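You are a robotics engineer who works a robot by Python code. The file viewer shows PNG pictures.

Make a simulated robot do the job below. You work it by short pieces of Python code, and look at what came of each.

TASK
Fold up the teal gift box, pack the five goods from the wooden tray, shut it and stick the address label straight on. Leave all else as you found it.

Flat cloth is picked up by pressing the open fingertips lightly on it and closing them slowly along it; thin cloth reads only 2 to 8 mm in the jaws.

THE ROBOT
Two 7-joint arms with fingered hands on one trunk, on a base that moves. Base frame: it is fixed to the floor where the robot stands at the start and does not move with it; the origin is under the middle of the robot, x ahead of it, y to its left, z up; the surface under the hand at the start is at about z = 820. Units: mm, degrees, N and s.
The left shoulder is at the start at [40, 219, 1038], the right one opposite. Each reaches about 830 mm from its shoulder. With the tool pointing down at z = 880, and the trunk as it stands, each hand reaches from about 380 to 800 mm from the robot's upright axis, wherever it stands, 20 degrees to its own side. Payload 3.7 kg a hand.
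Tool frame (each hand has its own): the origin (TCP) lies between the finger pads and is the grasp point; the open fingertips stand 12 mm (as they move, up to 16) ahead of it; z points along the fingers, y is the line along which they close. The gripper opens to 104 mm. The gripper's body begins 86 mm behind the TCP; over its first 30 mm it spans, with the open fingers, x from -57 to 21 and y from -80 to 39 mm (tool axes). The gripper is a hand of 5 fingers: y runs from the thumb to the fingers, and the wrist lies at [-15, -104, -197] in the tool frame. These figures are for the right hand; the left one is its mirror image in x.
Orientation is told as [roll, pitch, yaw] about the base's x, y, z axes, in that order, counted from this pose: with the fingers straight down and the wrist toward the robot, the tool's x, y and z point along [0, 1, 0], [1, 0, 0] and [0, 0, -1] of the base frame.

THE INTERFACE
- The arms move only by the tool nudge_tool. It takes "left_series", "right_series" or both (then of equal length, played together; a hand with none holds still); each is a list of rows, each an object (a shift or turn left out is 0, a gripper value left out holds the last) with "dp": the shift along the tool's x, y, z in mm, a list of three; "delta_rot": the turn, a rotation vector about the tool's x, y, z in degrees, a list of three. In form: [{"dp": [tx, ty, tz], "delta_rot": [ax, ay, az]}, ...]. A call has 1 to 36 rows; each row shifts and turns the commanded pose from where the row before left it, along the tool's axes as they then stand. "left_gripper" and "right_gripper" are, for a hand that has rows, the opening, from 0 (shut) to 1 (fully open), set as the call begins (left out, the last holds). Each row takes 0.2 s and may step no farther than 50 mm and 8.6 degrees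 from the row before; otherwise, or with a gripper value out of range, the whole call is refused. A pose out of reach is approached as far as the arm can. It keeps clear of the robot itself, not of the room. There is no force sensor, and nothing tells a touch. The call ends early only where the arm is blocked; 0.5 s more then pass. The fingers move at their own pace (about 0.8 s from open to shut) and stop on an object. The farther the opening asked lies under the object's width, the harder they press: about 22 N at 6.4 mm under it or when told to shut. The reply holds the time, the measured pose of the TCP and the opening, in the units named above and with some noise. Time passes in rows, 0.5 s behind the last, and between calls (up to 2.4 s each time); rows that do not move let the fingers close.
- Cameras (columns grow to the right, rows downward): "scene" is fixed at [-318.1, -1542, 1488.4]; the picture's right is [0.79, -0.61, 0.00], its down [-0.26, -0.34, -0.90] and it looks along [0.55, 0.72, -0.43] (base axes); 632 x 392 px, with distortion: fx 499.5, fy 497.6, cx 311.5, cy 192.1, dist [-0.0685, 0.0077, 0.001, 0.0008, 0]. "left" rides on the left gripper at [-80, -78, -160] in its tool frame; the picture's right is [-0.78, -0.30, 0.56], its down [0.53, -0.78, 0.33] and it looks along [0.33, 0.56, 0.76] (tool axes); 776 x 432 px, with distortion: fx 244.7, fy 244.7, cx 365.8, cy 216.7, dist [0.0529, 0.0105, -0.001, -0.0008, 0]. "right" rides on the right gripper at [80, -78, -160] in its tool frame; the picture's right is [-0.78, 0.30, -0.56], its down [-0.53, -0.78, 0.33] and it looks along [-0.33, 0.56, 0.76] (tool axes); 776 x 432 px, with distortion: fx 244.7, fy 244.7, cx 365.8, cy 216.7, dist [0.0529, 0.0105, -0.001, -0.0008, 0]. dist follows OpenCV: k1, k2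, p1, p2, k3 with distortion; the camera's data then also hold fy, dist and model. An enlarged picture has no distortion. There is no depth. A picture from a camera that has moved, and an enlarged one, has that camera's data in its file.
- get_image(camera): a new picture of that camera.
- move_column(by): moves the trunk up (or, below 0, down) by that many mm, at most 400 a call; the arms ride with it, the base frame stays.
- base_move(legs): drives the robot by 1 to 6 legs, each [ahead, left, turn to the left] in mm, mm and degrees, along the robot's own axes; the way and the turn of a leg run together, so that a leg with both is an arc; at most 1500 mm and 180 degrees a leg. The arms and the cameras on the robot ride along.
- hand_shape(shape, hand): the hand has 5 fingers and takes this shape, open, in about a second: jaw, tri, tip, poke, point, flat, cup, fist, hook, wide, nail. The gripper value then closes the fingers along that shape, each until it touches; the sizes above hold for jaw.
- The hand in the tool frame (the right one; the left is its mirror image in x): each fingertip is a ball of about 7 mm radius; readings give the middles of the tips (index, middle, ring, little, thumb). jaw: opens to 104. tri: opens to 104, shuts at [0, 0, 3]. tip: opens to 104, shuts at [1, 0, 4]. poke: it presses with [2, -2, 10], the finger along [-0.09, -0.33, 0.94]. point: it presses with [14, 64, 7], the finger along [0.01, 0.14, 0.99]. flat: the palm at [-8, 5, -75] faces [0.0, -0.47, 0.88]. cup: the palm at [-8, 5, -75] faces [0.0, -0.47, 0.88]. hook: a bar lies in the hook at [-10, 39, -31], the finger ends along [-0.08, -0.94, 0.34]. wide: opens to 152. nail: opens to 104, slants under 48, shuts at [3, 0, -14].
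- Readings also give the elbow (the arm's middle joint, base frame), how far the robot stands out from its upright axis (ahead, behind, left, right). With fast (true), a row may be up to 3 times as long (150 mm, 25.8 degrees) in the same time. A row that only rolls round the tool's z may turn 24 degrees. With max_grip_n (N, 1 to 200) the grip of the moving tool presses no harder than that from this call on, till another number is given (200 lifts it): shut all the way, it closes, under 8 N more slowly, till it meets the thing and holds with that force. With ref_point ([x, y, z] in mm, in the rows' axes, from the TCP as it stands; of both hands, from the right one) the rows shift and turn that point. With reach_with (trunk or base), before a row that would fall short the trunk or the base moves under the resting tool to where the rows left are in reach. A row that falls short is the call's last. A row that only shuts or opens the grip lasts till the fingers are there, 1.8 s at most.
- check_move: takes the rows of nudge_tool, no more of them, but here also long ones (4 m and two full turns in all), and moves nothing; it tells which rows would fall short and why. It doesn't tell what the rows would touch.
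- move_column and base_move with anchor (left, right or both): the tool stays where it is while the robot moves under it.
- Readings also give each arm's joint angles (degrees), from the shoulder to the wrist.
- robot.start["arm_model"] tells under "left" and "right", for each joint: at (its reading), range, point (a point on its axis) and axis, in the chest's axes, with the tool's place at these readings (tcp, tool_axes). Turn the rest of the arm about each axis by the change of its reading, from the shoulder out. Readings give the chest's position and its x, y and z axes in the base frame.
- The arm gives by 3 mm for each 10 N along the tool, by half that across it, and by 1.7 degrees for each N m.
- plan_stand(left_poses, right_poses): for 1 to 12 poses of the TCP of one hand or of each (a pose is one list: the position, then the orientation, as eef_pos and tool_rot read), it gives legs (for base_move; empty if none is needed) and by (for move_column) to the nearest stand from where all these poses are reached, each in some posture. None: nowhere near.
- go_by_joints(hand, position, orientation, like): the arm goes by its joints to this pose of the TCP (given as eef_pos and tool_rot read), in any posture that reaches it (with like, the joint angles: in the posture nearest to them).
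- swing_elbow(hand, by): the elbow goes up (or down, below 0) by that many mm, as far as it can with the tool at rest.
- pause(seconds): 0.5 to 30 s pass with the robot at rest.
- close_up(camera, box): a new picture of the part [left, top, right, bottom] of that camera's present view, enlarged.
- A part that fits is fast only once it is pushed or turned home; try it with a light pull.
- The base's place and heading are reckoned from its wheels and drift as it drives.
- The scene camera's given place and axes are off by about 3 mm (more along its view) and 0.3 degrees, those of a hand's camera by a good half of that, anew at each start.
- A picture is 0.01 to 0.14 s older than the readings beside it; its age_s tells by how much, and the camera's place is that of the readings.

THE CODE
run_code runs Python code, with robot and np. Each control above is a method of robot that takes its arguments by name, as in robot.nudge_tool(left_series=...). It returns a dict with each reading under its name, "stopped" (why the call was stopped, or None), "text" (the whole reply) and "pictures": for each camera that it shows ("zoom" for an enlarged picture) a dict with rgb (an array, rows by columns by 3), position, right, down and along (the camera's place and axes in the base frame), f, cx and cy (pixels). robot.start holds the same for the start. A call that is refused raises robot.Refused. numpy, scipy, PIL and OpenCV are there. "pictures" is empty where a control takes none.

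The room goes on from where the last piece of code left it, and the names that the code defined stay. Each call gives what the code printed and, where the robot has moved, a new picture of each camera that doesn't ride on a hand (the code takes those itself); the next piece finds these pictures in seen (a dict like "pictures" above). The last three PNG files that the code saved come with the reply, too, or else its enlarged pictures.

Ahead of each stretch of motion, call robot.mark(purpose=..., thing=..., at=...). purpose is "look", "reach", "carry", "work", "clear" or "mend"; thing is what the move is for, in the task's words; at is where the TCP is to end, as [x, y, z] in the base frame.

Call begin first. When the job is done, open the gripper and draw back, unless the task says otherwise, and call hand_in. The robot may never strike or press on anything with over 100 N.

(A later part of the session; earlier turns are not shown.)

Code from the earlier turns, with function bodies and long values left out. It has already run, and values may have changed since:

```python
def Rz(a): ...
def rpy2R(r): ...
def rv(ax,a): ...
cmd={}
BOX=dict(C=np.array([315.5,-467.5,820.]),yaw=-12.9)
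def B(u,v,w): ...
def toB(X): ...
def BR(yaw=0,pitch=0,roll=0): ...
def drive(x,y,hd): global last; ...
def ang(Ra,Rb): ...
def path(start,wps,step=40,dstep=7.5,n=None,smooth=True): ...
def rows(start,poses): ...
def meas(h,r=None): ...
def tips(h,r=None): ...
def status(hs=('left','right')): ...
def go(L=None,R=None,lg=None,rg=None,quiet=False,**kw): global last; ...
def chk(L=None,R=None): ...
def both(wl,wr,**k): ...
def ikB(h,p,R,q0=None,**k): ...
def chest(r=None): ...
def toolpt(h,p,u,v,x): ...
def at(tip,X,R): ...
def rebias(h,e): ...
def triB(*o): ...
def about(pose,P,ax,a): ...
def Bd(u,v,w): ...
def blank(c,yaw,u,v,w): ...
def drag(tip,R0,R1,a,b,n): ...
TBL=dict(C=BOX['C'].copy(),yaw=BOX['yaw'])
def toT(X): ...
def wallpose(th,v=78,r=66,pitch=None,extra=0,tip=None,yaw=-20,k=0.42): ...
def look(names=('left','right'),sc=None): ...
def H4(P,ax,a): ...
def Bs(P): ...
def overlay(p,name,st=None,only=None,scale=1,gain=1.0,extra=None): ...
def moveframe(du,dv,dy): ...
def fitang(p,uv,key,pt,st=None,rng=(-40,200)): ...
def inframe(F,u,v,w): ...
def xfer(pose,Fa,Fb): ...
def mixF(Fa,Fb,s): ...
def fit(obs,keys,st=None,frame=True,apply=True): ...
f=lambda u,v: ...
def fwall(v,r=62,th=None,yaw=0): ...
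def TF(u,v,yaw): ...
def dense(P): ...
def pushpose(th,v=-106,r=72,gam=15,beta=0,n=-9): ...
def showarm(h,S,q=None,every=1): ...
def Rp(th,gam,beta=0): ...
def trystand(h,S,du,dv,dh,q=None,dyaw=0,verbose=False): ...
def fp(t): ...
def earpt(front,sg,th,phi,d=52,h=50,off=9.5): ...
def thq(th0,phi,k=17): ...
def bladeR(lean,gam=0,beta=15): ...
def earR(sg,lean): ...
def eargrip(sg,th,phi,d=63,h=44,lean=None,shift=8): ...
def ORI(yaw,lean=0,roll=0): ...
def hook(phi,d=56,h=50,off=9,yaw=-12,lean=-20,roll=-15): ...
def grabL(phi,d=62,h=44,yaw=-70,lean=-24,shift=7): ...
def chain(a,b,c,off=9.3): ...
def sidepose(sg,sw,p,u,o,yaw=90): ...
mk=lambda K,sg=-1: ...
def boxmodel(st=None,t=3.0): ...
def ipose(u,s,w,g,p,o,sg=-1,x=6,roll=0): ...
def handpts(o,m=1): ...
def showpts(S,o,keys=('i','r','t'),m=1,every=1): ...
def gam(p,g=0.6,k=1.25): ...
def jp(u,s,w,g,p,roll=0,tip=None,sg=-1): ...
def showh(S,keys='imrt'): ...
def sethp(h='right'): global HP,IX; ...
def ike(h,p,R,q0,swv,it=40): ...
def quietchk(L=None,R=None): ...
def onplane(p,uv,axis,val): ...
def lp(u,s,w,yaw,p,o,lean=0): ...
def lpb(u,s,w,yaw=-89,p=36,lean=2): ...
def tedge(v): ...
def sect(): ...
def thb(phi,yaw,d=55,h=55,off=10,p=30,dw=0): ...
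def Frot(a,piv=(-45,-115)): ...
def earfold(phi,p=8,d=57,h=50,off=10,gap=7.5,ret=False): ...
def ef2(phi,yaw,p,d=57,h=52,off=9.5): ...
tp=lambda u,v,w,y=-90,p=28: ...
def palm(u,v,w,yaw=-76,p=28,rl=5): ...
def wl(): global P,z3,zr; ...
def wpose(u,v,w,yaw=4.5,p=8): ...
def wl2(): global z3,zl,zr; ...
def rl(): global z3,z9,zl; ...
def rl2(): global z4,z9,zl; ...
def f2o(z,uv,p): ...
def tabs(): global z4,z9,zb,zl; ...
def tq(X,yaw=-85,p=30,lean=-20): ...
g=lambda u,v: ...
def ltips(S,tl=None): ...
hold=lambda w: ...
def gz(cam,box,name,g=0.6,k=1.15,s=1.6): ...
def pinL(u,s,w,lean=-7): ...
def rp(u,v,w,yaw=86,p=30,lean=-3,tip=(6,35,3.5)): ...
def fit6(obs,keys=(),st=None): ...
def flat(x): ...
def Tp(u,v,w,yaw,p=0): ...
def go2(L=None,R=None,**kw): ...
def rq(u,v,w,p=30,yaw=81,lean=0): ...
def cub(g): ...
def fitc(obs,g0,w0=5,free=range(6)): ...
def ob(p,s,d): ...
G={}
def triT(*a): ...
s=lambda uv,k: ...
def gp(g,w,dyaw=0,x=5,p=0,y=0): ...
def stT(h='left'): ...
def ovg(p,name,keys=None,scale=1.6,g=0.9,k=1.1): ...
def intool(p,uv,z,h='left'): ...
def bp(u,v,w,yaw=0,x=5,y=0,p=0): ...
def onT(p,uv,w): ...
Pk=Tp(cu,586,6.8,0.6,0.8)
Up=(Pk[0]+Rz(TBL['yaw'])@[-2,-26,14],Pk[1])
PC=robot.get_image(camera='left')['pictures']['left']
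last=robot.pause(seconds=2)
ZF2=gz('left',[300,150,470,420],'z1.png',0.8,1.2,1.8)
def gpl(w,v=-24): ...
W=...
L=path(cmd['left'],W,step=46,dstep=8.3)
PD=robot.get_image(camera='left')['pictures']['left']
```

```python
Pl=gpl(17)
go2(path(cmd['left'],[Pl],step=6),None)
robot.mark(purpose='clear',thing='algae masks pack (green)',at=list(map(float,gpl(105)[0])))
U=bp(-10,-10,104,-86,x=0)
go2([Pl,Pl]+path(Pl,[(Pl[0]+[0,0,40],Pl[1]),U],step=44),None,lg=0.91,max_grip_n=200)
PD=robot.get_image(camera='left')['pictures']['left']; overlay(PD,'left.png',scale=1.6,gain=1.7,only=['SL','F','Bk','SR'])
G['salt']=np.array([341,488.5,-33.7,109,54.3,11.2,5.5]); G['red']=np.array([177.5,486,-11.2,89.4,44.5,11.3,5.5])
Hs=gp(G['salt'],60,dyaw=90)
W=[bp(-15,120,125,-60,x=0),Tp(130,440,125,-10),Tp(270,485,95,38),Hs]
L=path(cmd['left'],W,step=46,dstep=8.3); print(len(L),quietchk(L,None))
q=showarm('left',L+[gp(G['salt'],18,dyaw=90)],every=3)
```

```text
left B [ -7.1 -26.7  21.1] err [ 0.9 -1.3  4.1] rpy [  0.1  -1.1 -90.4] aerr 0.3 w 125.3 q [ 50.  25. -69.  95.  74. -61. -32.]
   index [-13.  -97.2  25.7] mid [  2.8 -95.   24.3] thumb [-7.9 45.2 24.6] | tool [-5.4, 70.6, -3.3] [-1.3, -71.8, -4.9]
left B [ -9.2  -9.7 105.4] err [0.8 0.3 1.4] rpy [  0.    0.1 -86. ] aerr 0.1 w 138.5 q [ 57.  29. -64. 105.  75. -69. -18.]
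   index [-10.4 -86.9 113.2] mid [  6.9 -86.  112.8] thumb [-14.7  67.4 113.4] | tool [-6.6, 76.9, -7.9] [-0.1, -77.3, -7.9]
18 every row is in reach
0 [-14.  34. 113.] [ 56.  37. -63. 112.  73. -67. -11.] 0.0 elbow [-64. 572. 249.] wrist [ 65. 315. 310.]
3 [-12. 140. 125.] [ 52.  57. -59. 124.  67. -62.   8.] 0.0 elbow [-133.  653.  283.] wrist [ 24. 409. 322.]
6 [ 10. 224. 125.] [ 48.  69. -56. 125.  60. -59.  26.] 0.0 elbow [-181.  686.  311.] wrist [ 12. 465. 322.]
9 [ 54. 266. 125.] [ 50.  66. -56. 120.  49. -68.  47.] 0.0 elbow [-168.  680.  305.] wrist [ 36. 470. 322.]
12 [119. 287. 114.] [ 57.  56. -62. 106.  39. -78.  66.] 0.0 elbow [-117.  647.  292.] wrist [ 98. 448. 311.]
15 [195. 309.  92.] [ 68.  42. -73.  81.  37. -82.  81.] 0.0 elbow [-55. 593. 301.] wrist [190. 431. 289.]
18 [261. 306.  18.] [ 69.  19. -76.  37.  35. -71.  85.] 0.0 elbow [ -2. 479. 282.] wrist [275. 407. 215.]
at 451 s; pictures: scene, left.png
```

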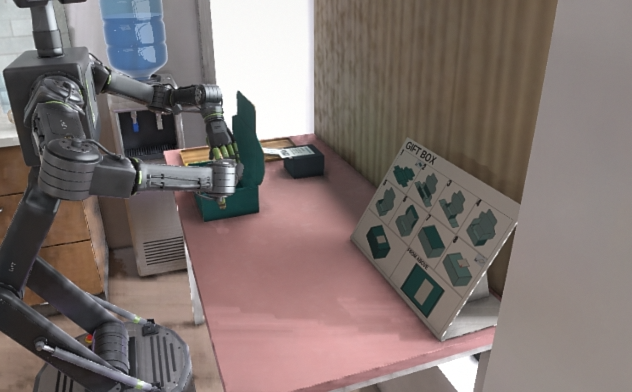

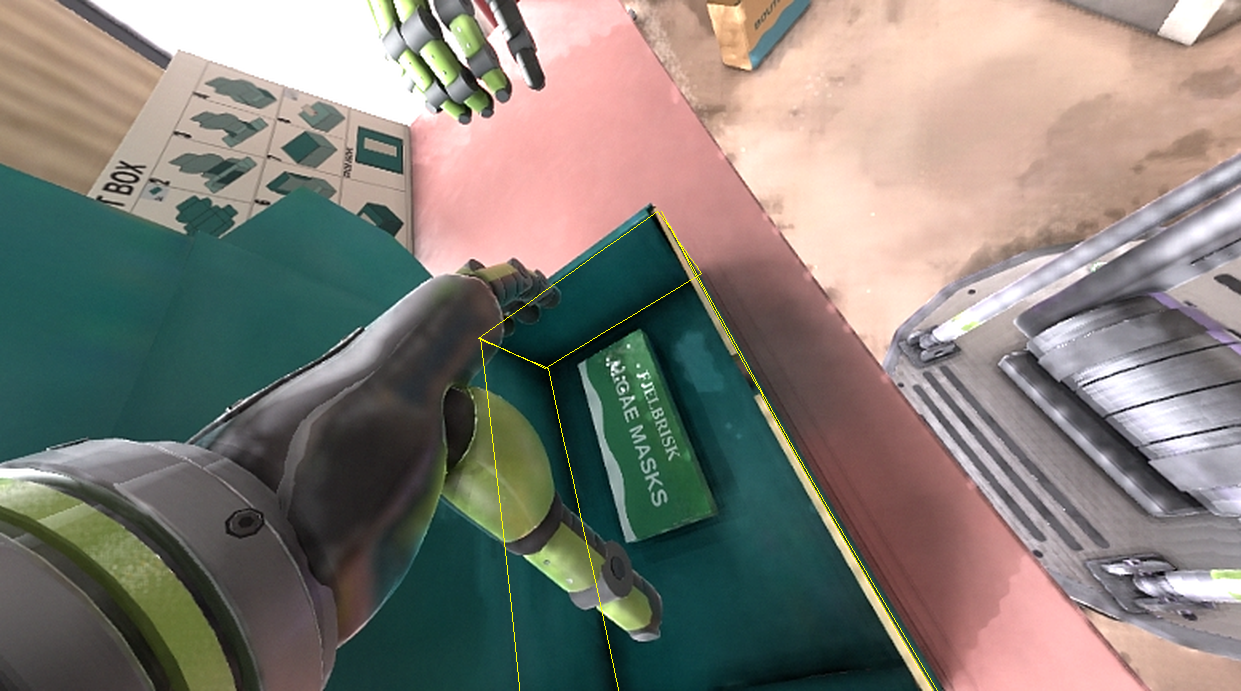

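```python
print([onplane(PD,(a/1.6,b/1.6),2,27).round(1) for a,b in [(640,329),(712,514),(626,542),(579,362)]])
Hs=gp(G['salt'],52,dyaw=90)
W=[bp(-15,120,128,-60,x=0),Tp(125,455,132,-12),Tp(272,494,100,38),Hs]
L=path(cmd['left'],W,step=46,dstep=8.3); print(len(L),quietchk(L,None))
robot.mark(purpose='reach',thing='sea salt pack',at=list(map(float,gp(G['salt'],18,dyaw=90)[0])))
go2(L,None,lg=0.49,quiet=True); stT()
PC=robot.get_image(camera='left')['pictures']['left']; ovg(PC,'left.png',keys=['salt','red','yellow'])
```

```text
[array([-26.1, -91.8,  27. ]), array([-24.8,  38.2,  27. ]), array([32.4, 37.2, 27. ]), array([ 30.5, -94.1,  27. ])]
18 every row is in reach
left T [344.4 489.2  53.7] err [-0.7  3.5  1.7] rpy [ 0.  -0.1 56.4] w 76.9
[[374.2, 522.5, 49.3], [359.3, 531.8, 50.2], [346.6, 541.8, 54.2], [333.9, 551.4, 68.4], [319.8, 451.8, 50.8]]
at 455 s; pictures: scene, left.png
```

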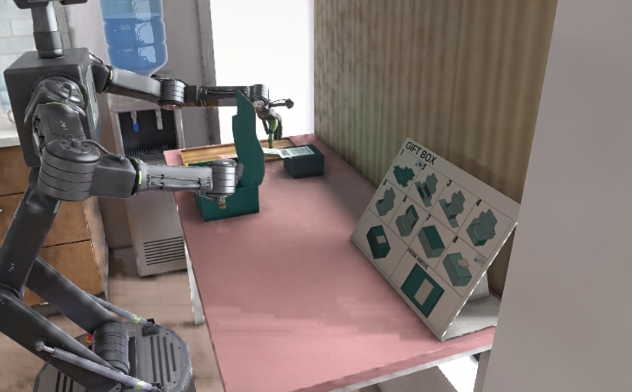

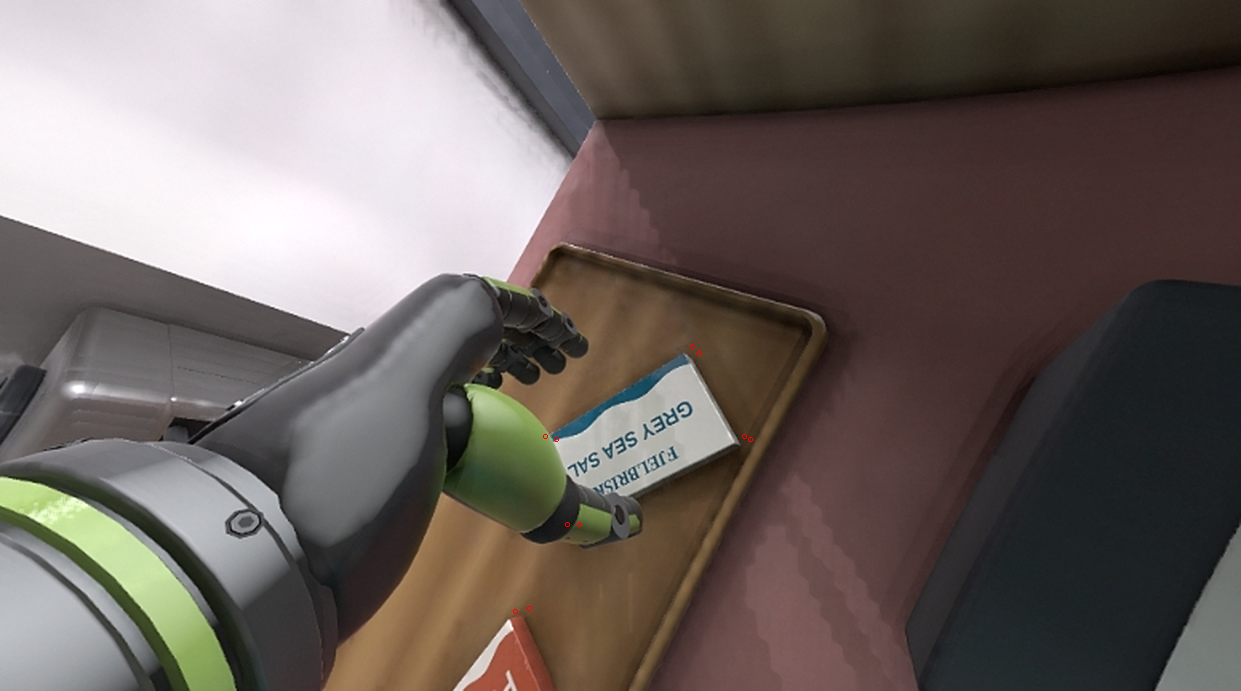

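```python
G['salt']=fitc(ob(PC,1.6,{0:(684,353),1:(734,443)}),G['salt'],w0=5.5,free=[0,1])
Pk=gp(G['salt'],17.3,dyaw=90); Pk=(Pk[0]-Rz(TBL['yaw'])@[-0.5,2.5,0],Pk[1])
go2(path(cmd['left'],[Pk],step=14),None,quiet=True); stT()
go2([Pk],None,lg=0.1,max_grip_n=12,quiet=True); stT()
robot.mark(purpose='carry',thing='sea salt pack',at=list(map(float,B(3,-32,40))))
Up=(Pk[0]+Rz(TBL['yaw'])@[-10,3,30],Pk[1])
go2(path(Pk,[Up],step=16),None,quiet=True); stT()
PC=robot.get_image(camera='left')['pictures']['left']; ovg(PC,'left.png',keys=['salt','red','yellow'])
```

```text
[335.7 490.9 -33.7 109.   54.3  11.2   5.5] rms 0.04
left T [341.2 485.2  18.1] err [ 0.8 -0.5  0.8] rpy [ 0.1 -0.1 56.3] w 76.9
[[371.0, 518.4, 13.7], [356.1, 527.7, 14.6], [343.4, 537.8, 18.6], [330.8, 547.4, 32.9], [316.5, 447.8, 15.2]]
left T [341.  485.6  18.6] err [ 0.6 -0.   1.3] rpy [ 0.1 -0.2 56.3] w 47.5
[[362.6, 507.1, 14.3], [348.9, 515.9, 15.2], [333.8, 524.9, 19.0], [320.4, 530.7, 30.2], [322.5, 455.2, 15.7]]
left T [329.7 489.5  47.6] err [-0.7  0.8  0.3] rpy [ 0.1 -0.2 56.4] w 46.1
[[351.6, 510.2, 43.5], [336.8, 519.9, 43.9], [322.4, 528.7, 48.0], [308.3, 532.6, 60.5], [309.6, 459.3, 45.3]]
at 459 s; pictures: scene, left.png
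```

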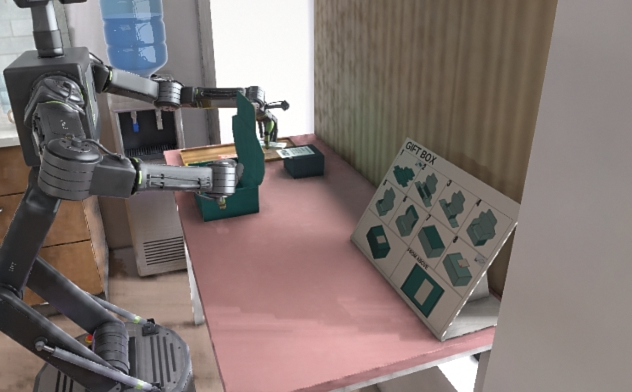

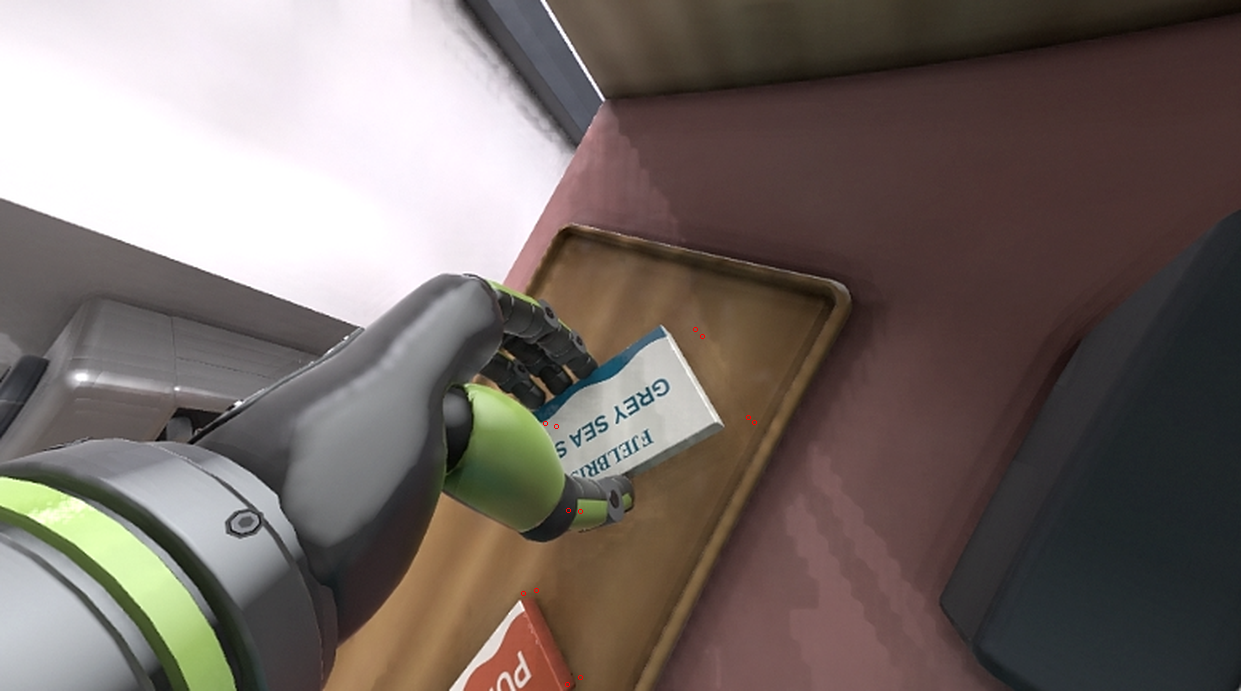

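```python
c=[intool(PC,(a/1.6,b/1.6),2) for a,b in [(662,325),(716,420),(545,404)]]; print(np.round(c,1))
a=np.degrees(np.arctan2(c[2][1]-c[0][1],c[2][0]-c[0][0])); cx=(c[0][0]+c[1][0])/2+54.5; cy=(c[0][1]+c[1][1])/2+54.5*np.sin(np.radians(a)); print(a,cx,cy)
def spl(w,v=-26): return bp(3,v,w,a,x=cx,y=cy)
Pl=spl(36.5)
W=[Tp(270,496,98,38),Tp(120,462,128,2),bp(-4,190,130,0),bp(-3,20,124,a),spl(80,-23),spl(46)]
L=path(cmd['left'],W,step=46,dstep=8.3)+path(W[-1],[Pl],step=5); print(len(L),quietchk(L,None))
robot.mark(purpose='carry',thing='sea salt pack',at=list(map(float,Pl[0])))
go2(L,None)
PD=robot.get_image(camera='left')['pictures']['left']; overlay(PD,'left.png',scale=1.6,gain=1.7,only=['SL','F','Bk','SR']); gz('right',[250,120,380,240],'right.png',0.7,1.2)
```

```text
[[-49.5  26.8   2. ]
 [-50.2 -25.9   2. ]
 [ 27.6  25.6   2. ]]
-0.8467975382428494 4.640387847439442 -0.37865445768250705
18 every row is in reach
left B [  6.2 -31.6  41.5] err [ 2.9 -0.9  5. ] rpy [ 0.  -0.5 -0.5] aerr 0.6 w 46.6 q [ 48.  13. -75. 107.  13. -98.  78.]
   index [ 34.  -37.9  37.9] mid [ 34.3 -21.2  37.6] thumb [-30.  -29.8  38.2] | tool [-6.1, 27.8, 3.8] [1.5, -36.3, 3.0]
at 463 s; pictures: scene, left.png, right.png
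```

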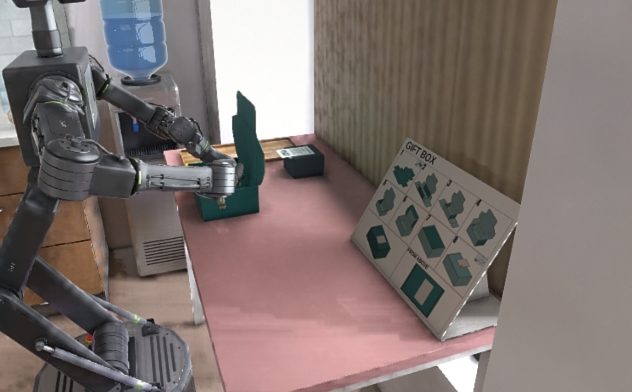

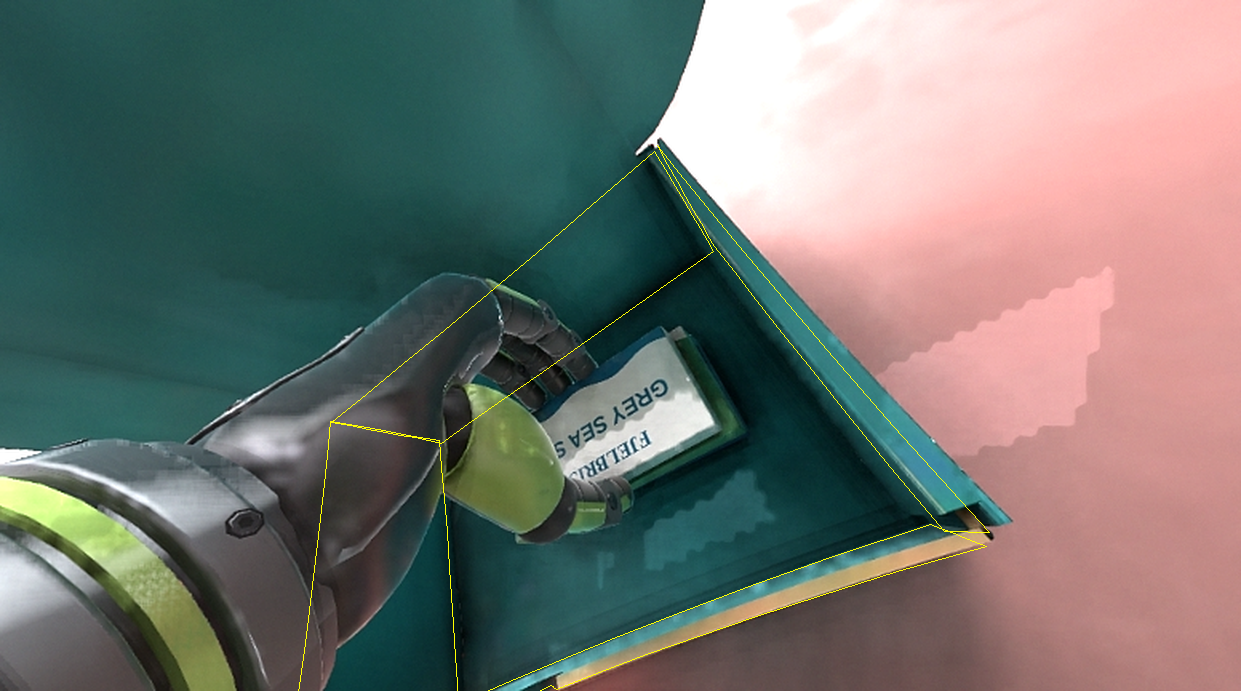

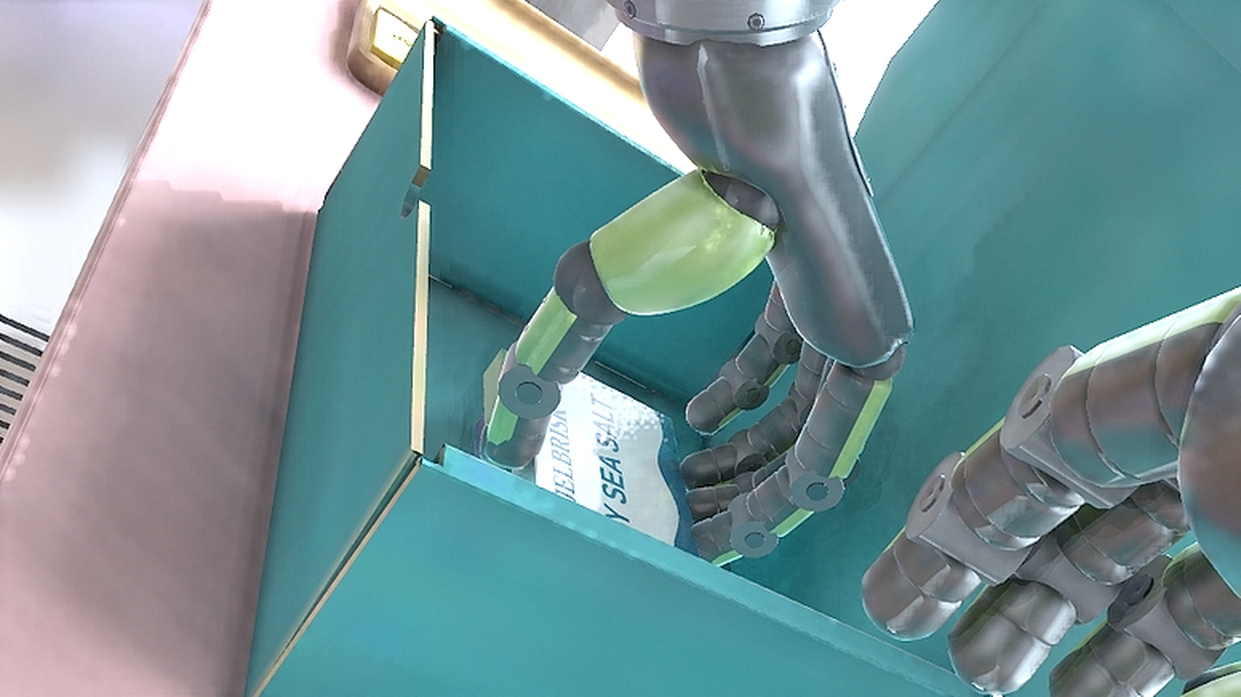

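```python
Pr=(Pl[0]+[0,0,-1.0],Pl[1])
Hp=gp(G['red'],50,x=4)
W=[(Pr[0]+[0,0,40],Pr[1]),bp(-10,25,120,0),bp(-12,180,124,-2),Tp(120,462,100,-8),Hp]
L=path(Pr,W,step=46); print(len(L),quietchk(L,None))
robot.mark(purpose='clear',thing='sea salt pack',at=list(map(float,W[1][0])))
k=next(i for i,S in enumerate(L) if toB(S[0])[1]>40)
go2([Pr,Pr]+L[:k+1],None,lg=0.46,max_grip_n=200,quiet=True)
PD=robot.get_image(camera='left')['pictures']['left']; overlay(PD,'right.png',scale=1.6,gain=1.7,only=['SL','F','Bk','SR'])
robot.mark(purpose='reach',thing='pumice pack (red)',at=list(map(float,gp(G['red'],18,x=4)[0])))
go2(L[k+1:],None,lg=0.70,quiet=True); stT()
PC=robot.get_image(camera='left')['pictures']['left']; ovg(PC,'left.png',keys=['red','yellow'])
```

```text
11 every row is in reach
left T [177.6 482.7  49.4] err [ 0.9  0.6 -0.6] rpy [ -0.1   0.  -11.1] w 98.2
[[233.9, 464.8, 45.5], [238.4, 482.2, 46.2], [243.3, 497.7, 50.3], [241.6, 513.7, 68.4], [119.0, 493.7, 48.2]]
at 467 s; pictures: scene, right.png, left.png
```

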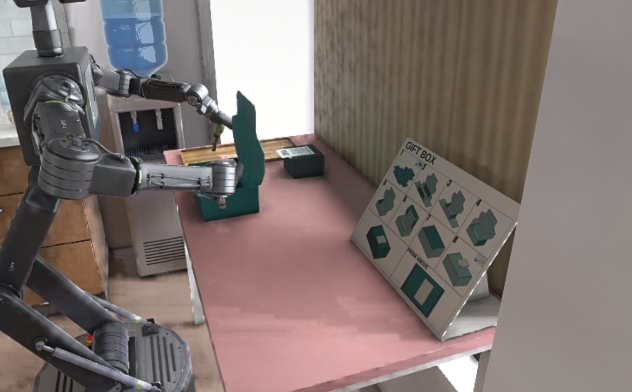

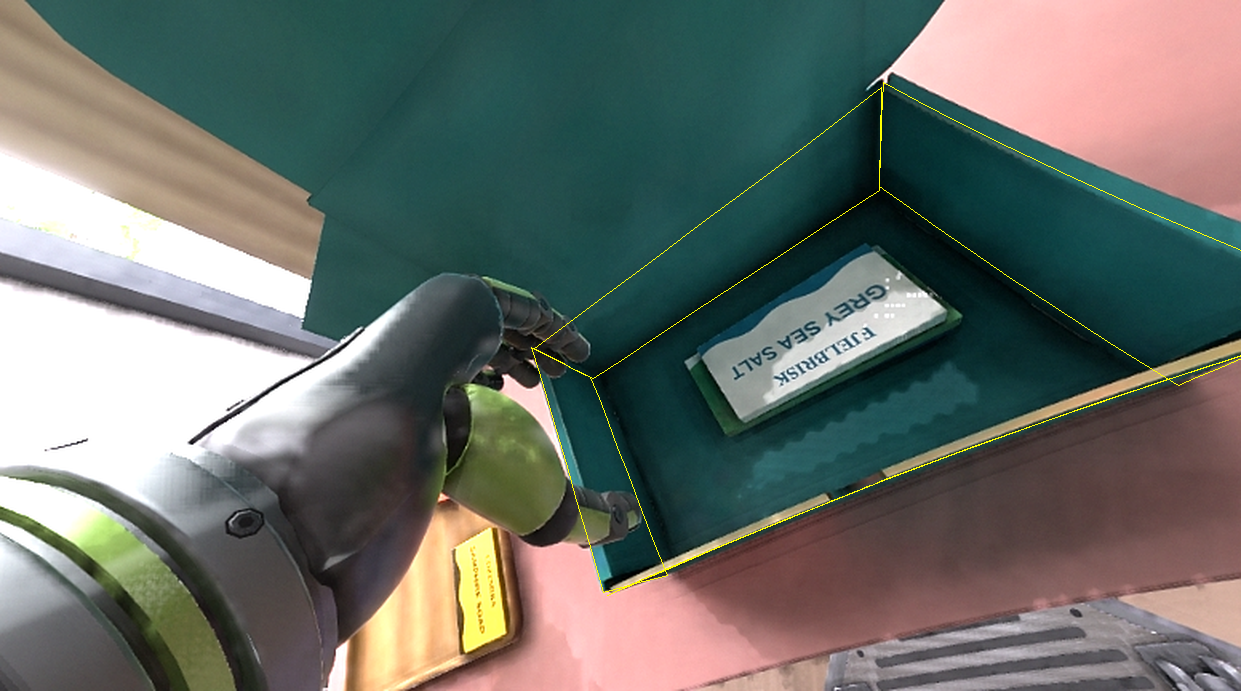

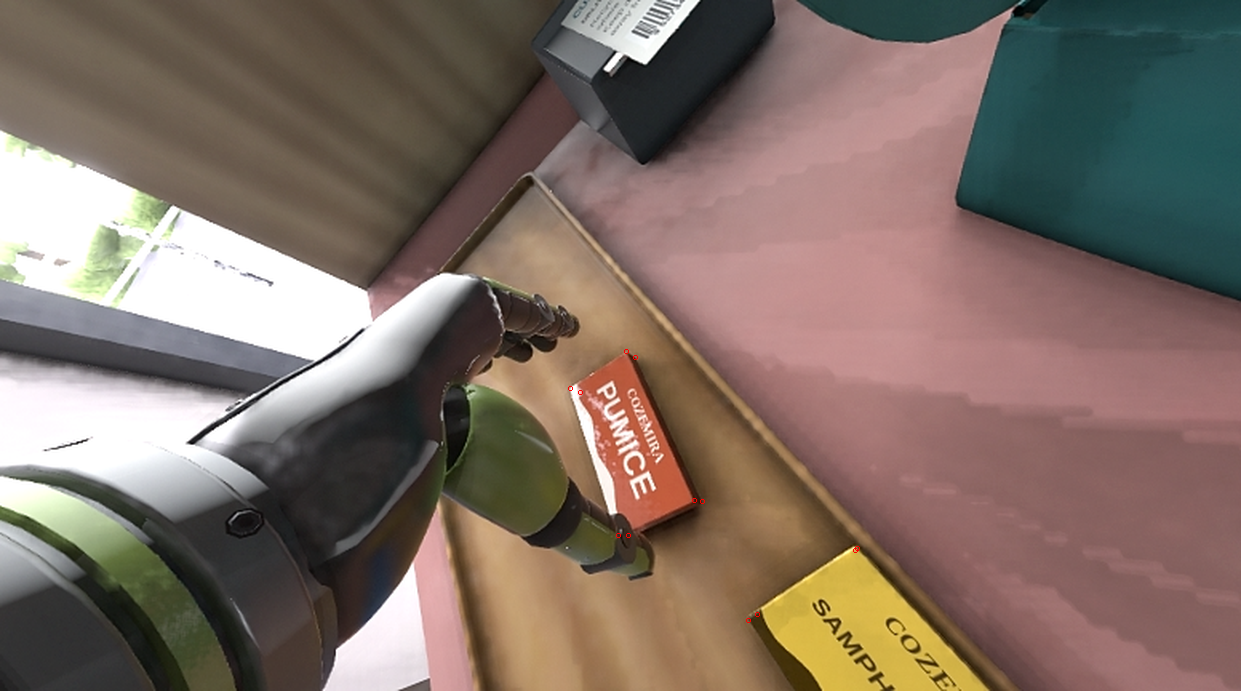

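```python
Pk=gp(G['red'],16.8,x=3,p=0.8)
go2(path(cmd['left'],[Pk],step=14),None,quiet=True); stT()
go2([Pk],None,lg=0.48,max_grip_n=10,quiet=True); stT()
robot.mark(purpose='carry',thing='pumice pack (red)',at=list(map(float,B(3,62,15))))
Up=(Pk[0]+Rz(TBL['yaw'])@[-10,-3,28],Pk[1])
go2(path(Pk,[Up],step=16),None,quiet=True); stT()
PC=robot.get_image(camera='left')['pictures']['left']; ovg(PC,'left.png',keys=['yellow'])
```

```text
left T [177.2 482.   17.9] err [ 0.2 -1.1  1.1] rpy [ -0.3  -0.8 -11. ] w 98.2
[[233.5, 464.2, 14.9], [238.0, 481.7, 15.5], [242.8, 497.1, 19.5], [240.8, 513.3, 37.6], [118.6, 493.0, 15.9]]
left T [177.2 482.2  18. ] err [ 0.3 -0.8  1.2] rpy [ -0.3  -0.7 -11. ] w 85.7
[[228.6, 465.8, 14.7], [232.0, 482.7, 14.4], [229.5, 500.3, 18.1], [229.8, 514.8, 32.5], [130.5, 491.7, 15.2]]
left T [167.2 479.9  47. ] err [ 0.3 -0.2  2.2] rpy [ -0.2  -0.8 -11. ] w 85.7
[[217.9, 463.4, 43.5], [220.7, 480.7, 43.7], [218.7, 497.2, 48.5], [219.8, 512.4, 61.7], [120.5, 489.4, 44.1]]
at 472 s; pictures: scene, left.png
```

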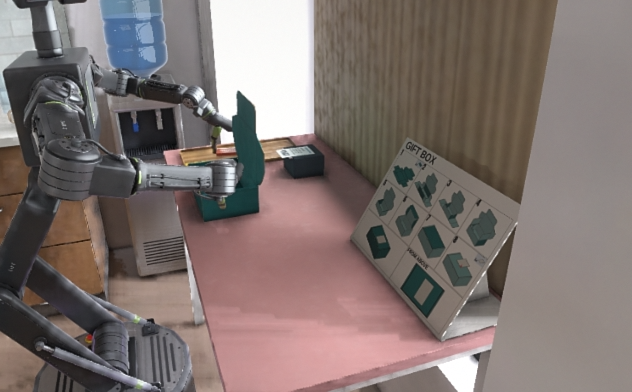

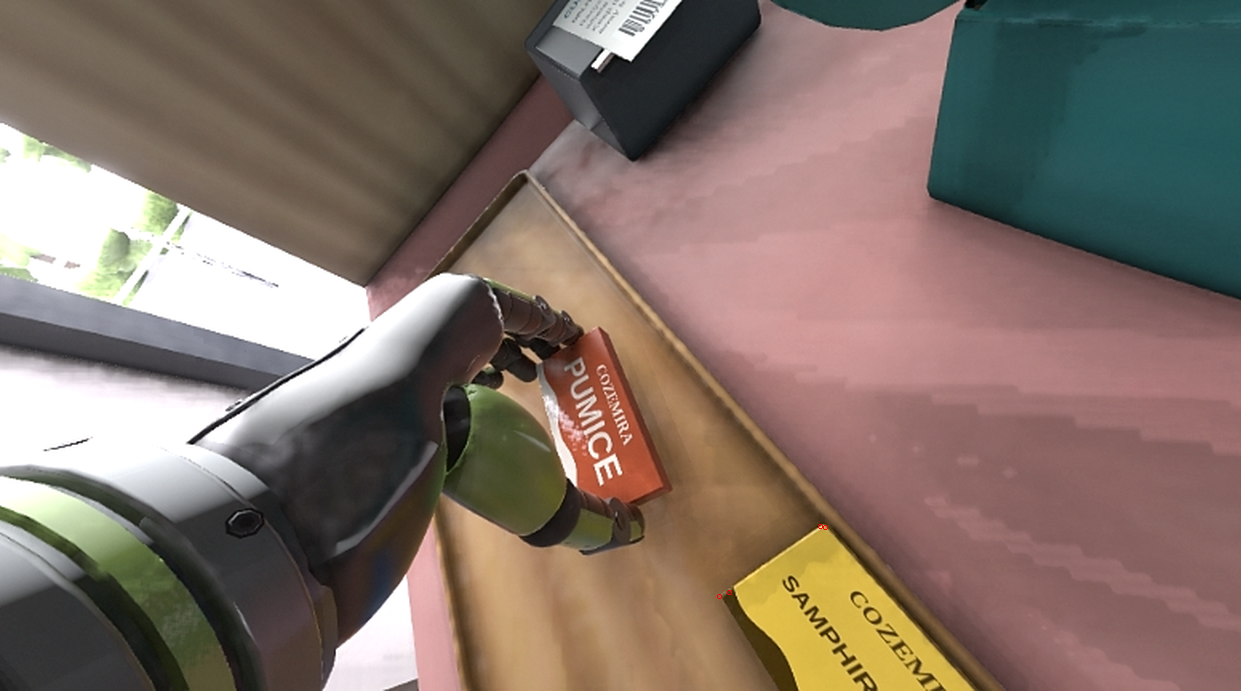

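```python
c=[intool(PC,(a/1.6,b/1.6),1) for a,b in [(598,326),(662,488),(541,366)]]; print(np.round(c,1))
a=np.degrees(np.arctan2(c[1][0]-c[0][0],c[0][1]-c[1][1])); cx=(c[0][0]+c[1][0])/2+22.3; cy=(c[0][1]+c[1][1])/2; print(a,cx,cy)
def ppl(w,v=64,u=-2,cx=cx,cy=cy,a=a,ln=3):
    R=Rz(BOX['yaw'])@rv([1,0,0],ln)@rpy2R([0,-0.8,a]); return (B(u,v,w)-R@np.array([cx,cy,0.]),R)
Pl=ppl(13.5)
W=[Tp(112,450,100,-6,0.8),bp(-10,180,120,0,x=0),bp(-7,80,114,0,x=0),ppl(72,61),ppl(24)]
L=path(cmd['left'],W,step=44,dstep=8.3)+path(W[-1],[Pl],step=6); print(len(L),quietchk(L,None))
for S in L: print(toB(S[0]).round(),end=' ')
```

```text
[[-21.3  45.4   1. ]
 [-19.6 -42.8   1. ]
 [ 20.2  45.4   1. ]]
1.1395514997040908 1.858207838285562 1.3016262254006676
11 every row is in reach
[ 53. 290.  79.] [ 27. 273. 100.] [  6. 241. 112.] [ -7. 197. 119.] [-11. 153. 120.] [-10. 106. 117.] [ -6.  74. 110.] [-3. 59. 67.] [-3. 62. 24.] [-3. 62. 19.] [-3. 62. 13.]
at 472 s; pictures: scene
```

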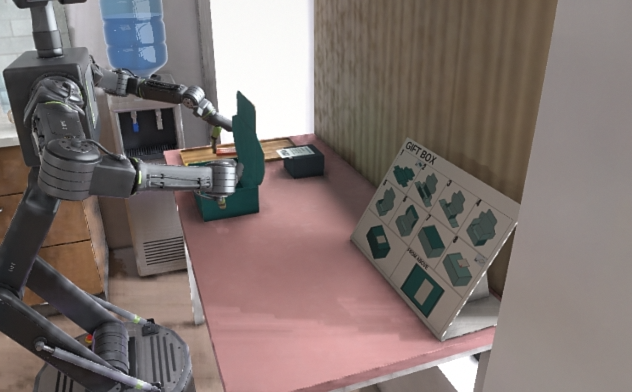

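```python
robot.mark(purpose='carry',thing='pumice pack (red)',at=list(map(float,Pl[0])))
go2(L,None)
PD=robot.get_image(camera='left')['pictures']['left']; overlay(PD,'left.png',scale=1.6,gain=1.7,only=['SL','F','Bk','SR']); gz('right',[250,100,380,220],'right.png',0.7,1.2)
```

```text
left B [-0.4 59.8 23.1] err [ 2.9 -2.3  9.7] rpy [ 2.9 -1.9  1.4] aerr 1.1 w 83.4 q [ 43.  27. -74. 117.  10. -96.  76.]
   index [53.  56.3 20. ] mid [47.7 73.5 22.4] thumb [-47.6  59.7  18.8] | tool [-5.1, 53.2, 4.6] [0.9, -47.3, 2.8]
at 475 s; pictures: scene, left.png, right.png
```

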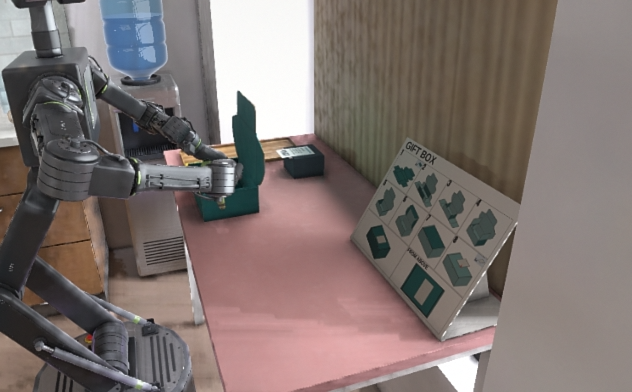

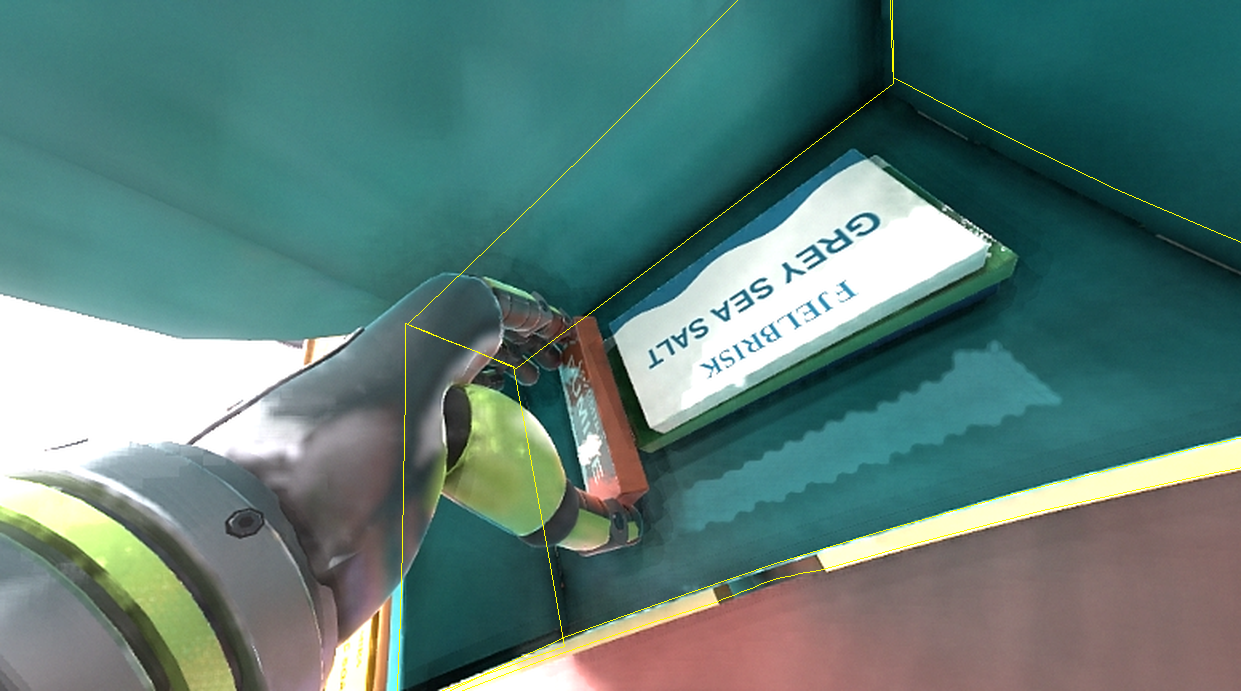

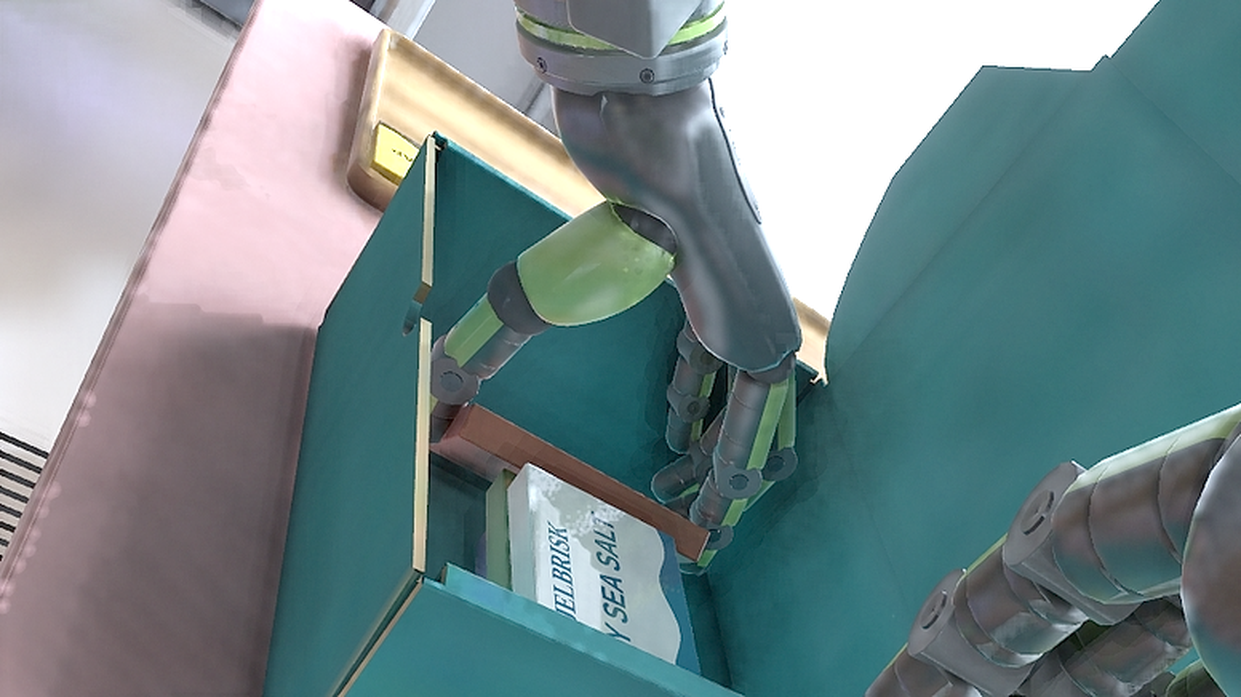

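```python
zr=gz('right',[250,100,380,220],'right.png',0.7,1.2)
zl=gz('left',[330,180,430,330],'z1.png',0.6,1.4,1.6)
def triBx(*a):
    X,e=triT(*a); return toB(inframe(TBL,*X)).round(1),e
print('near top',triBx((PD,s((620,492),1.6)),(zr,s((471,402),1.6))))
print('near bot',triBx((PD,s((647,489),1.6)),(zr,s((458,432),1.6))))
print('far top',triBx((PD,s((578,316),1.6)),(zr,s((708,530),1.6))))
print('far bot',triBx((PD,s((594,318),1.6)),(zr,s((697,560),1.6))))
print('green NL',triBx((PD,s((640,447),1.6)),(zr,s((503,470),1.6))),'salt NL',triBx((PD,s((653,427),1.6)),(zr,s((526,464),1.6))))
print(tips('left'))
```

```text
near top (array([-42.1,  51.1,  37.2]), [1.0, 1.0])
near bot (array([-42.9,  43.2,  29.6]), [0.4, 0.4])
far top (array([44.5, 41.7, 40.8]), [0.3, 0.3])
far bot (array([46.8, 38.8, 29.9]), [0.1, 0.1])
green NL (array([-25. ,  41.4,  25.7]), [0.4, 0.4]) salt NL (array([-25.1,  27.1,  38.5]), [0.2, 0.2])
[[ 53.   56.3  20. ]
 [ 47.7  73.5  22.4]
 [ 43.3  89.3  25.6]
 [ 42.1 102.3  39.6]
 [-47.6  59.7  18.8]]
at 475 s; pictures: right.png, z1.png
```

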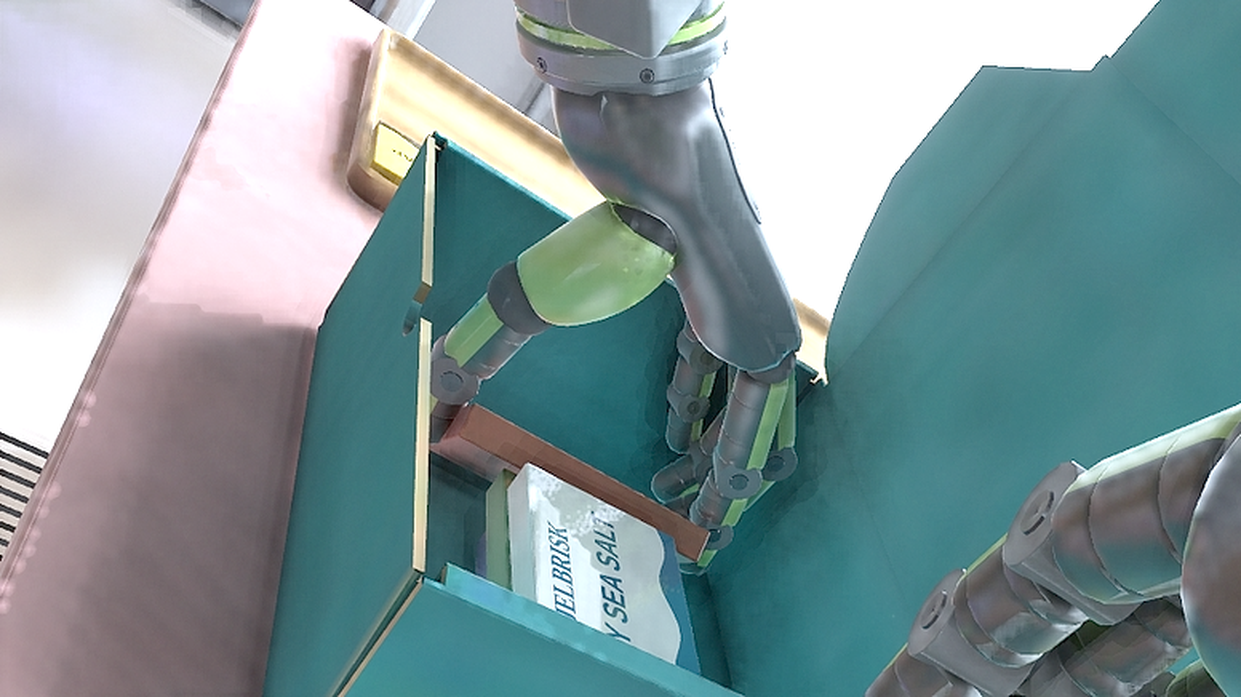

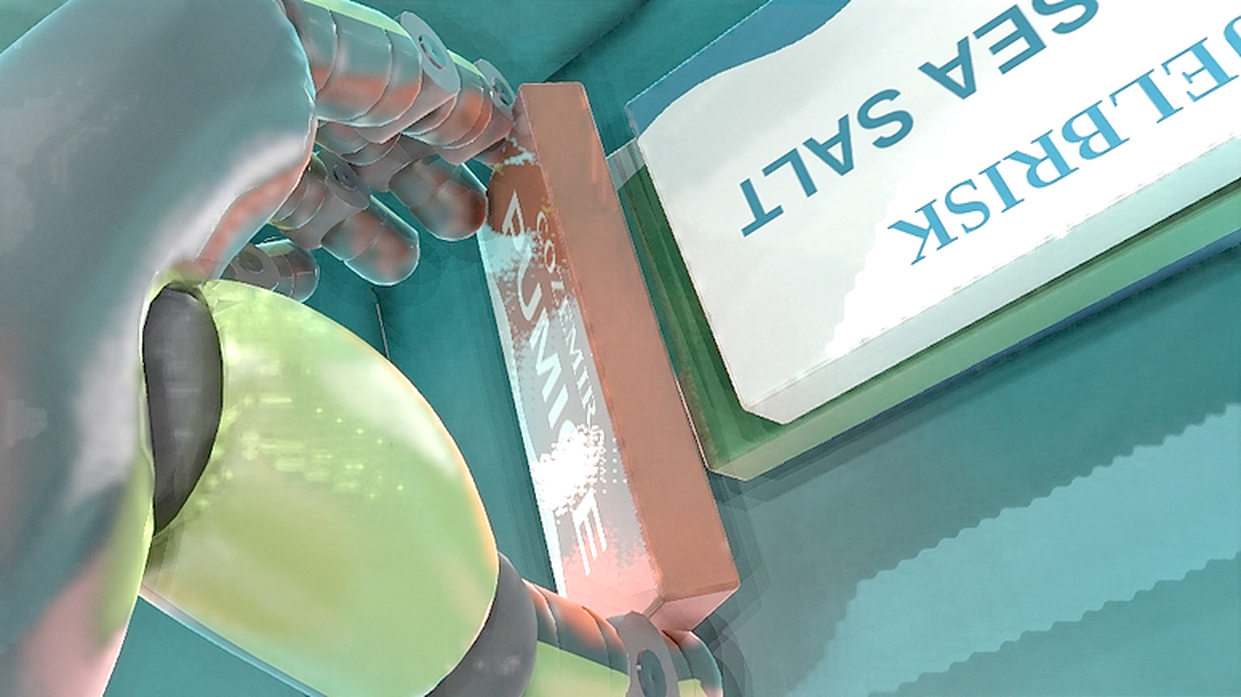

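```python
W=[ppl(20,66,u=-3,ln=4),ppl(20.5,74.5,u=-3,ln=10),ppl(13,71,u=-3,ln=8)]
L=path(cmd['left'],W,step=4,dstep=3)
robot.mark(purpose='mend',thing='pumice pack (red)',at=list(map(float,W[-1][0])))
go2(L,None); print(tips('left'))
zr=gz('right',[250,100,380,220],'right.png',0.7,1.2)
zl=gz('left',[330,180,430,330],'z1.png',0.6,1.4,1.6)
```

```text
left B [-1.5 66.5 20.9] err [ 2.8 -2.6  8.2] rpy [ 8.1 -2.1  0.9] aerr 1.2 w 83.4 q [  44.   26.  -76.  116.    9. -100.   74.]
   index [51.7 61.8 18.5] mid [46.7 79.9 21.5] thumb [-48.8  66.7  17.1] | tool [-6.1, 53.0, 3.5] [0.6, -47.4, 2.2]
[[ 51.7  61.8  18.5]
 [ 46.7  79.9  21.5]
 [ 43.6  95.1  26.7]
 [ 42.  106.7  41.4]
 [-48.8  66.7  17.1]]
at 477 s; pictures: scene, right.png, z1.png
```

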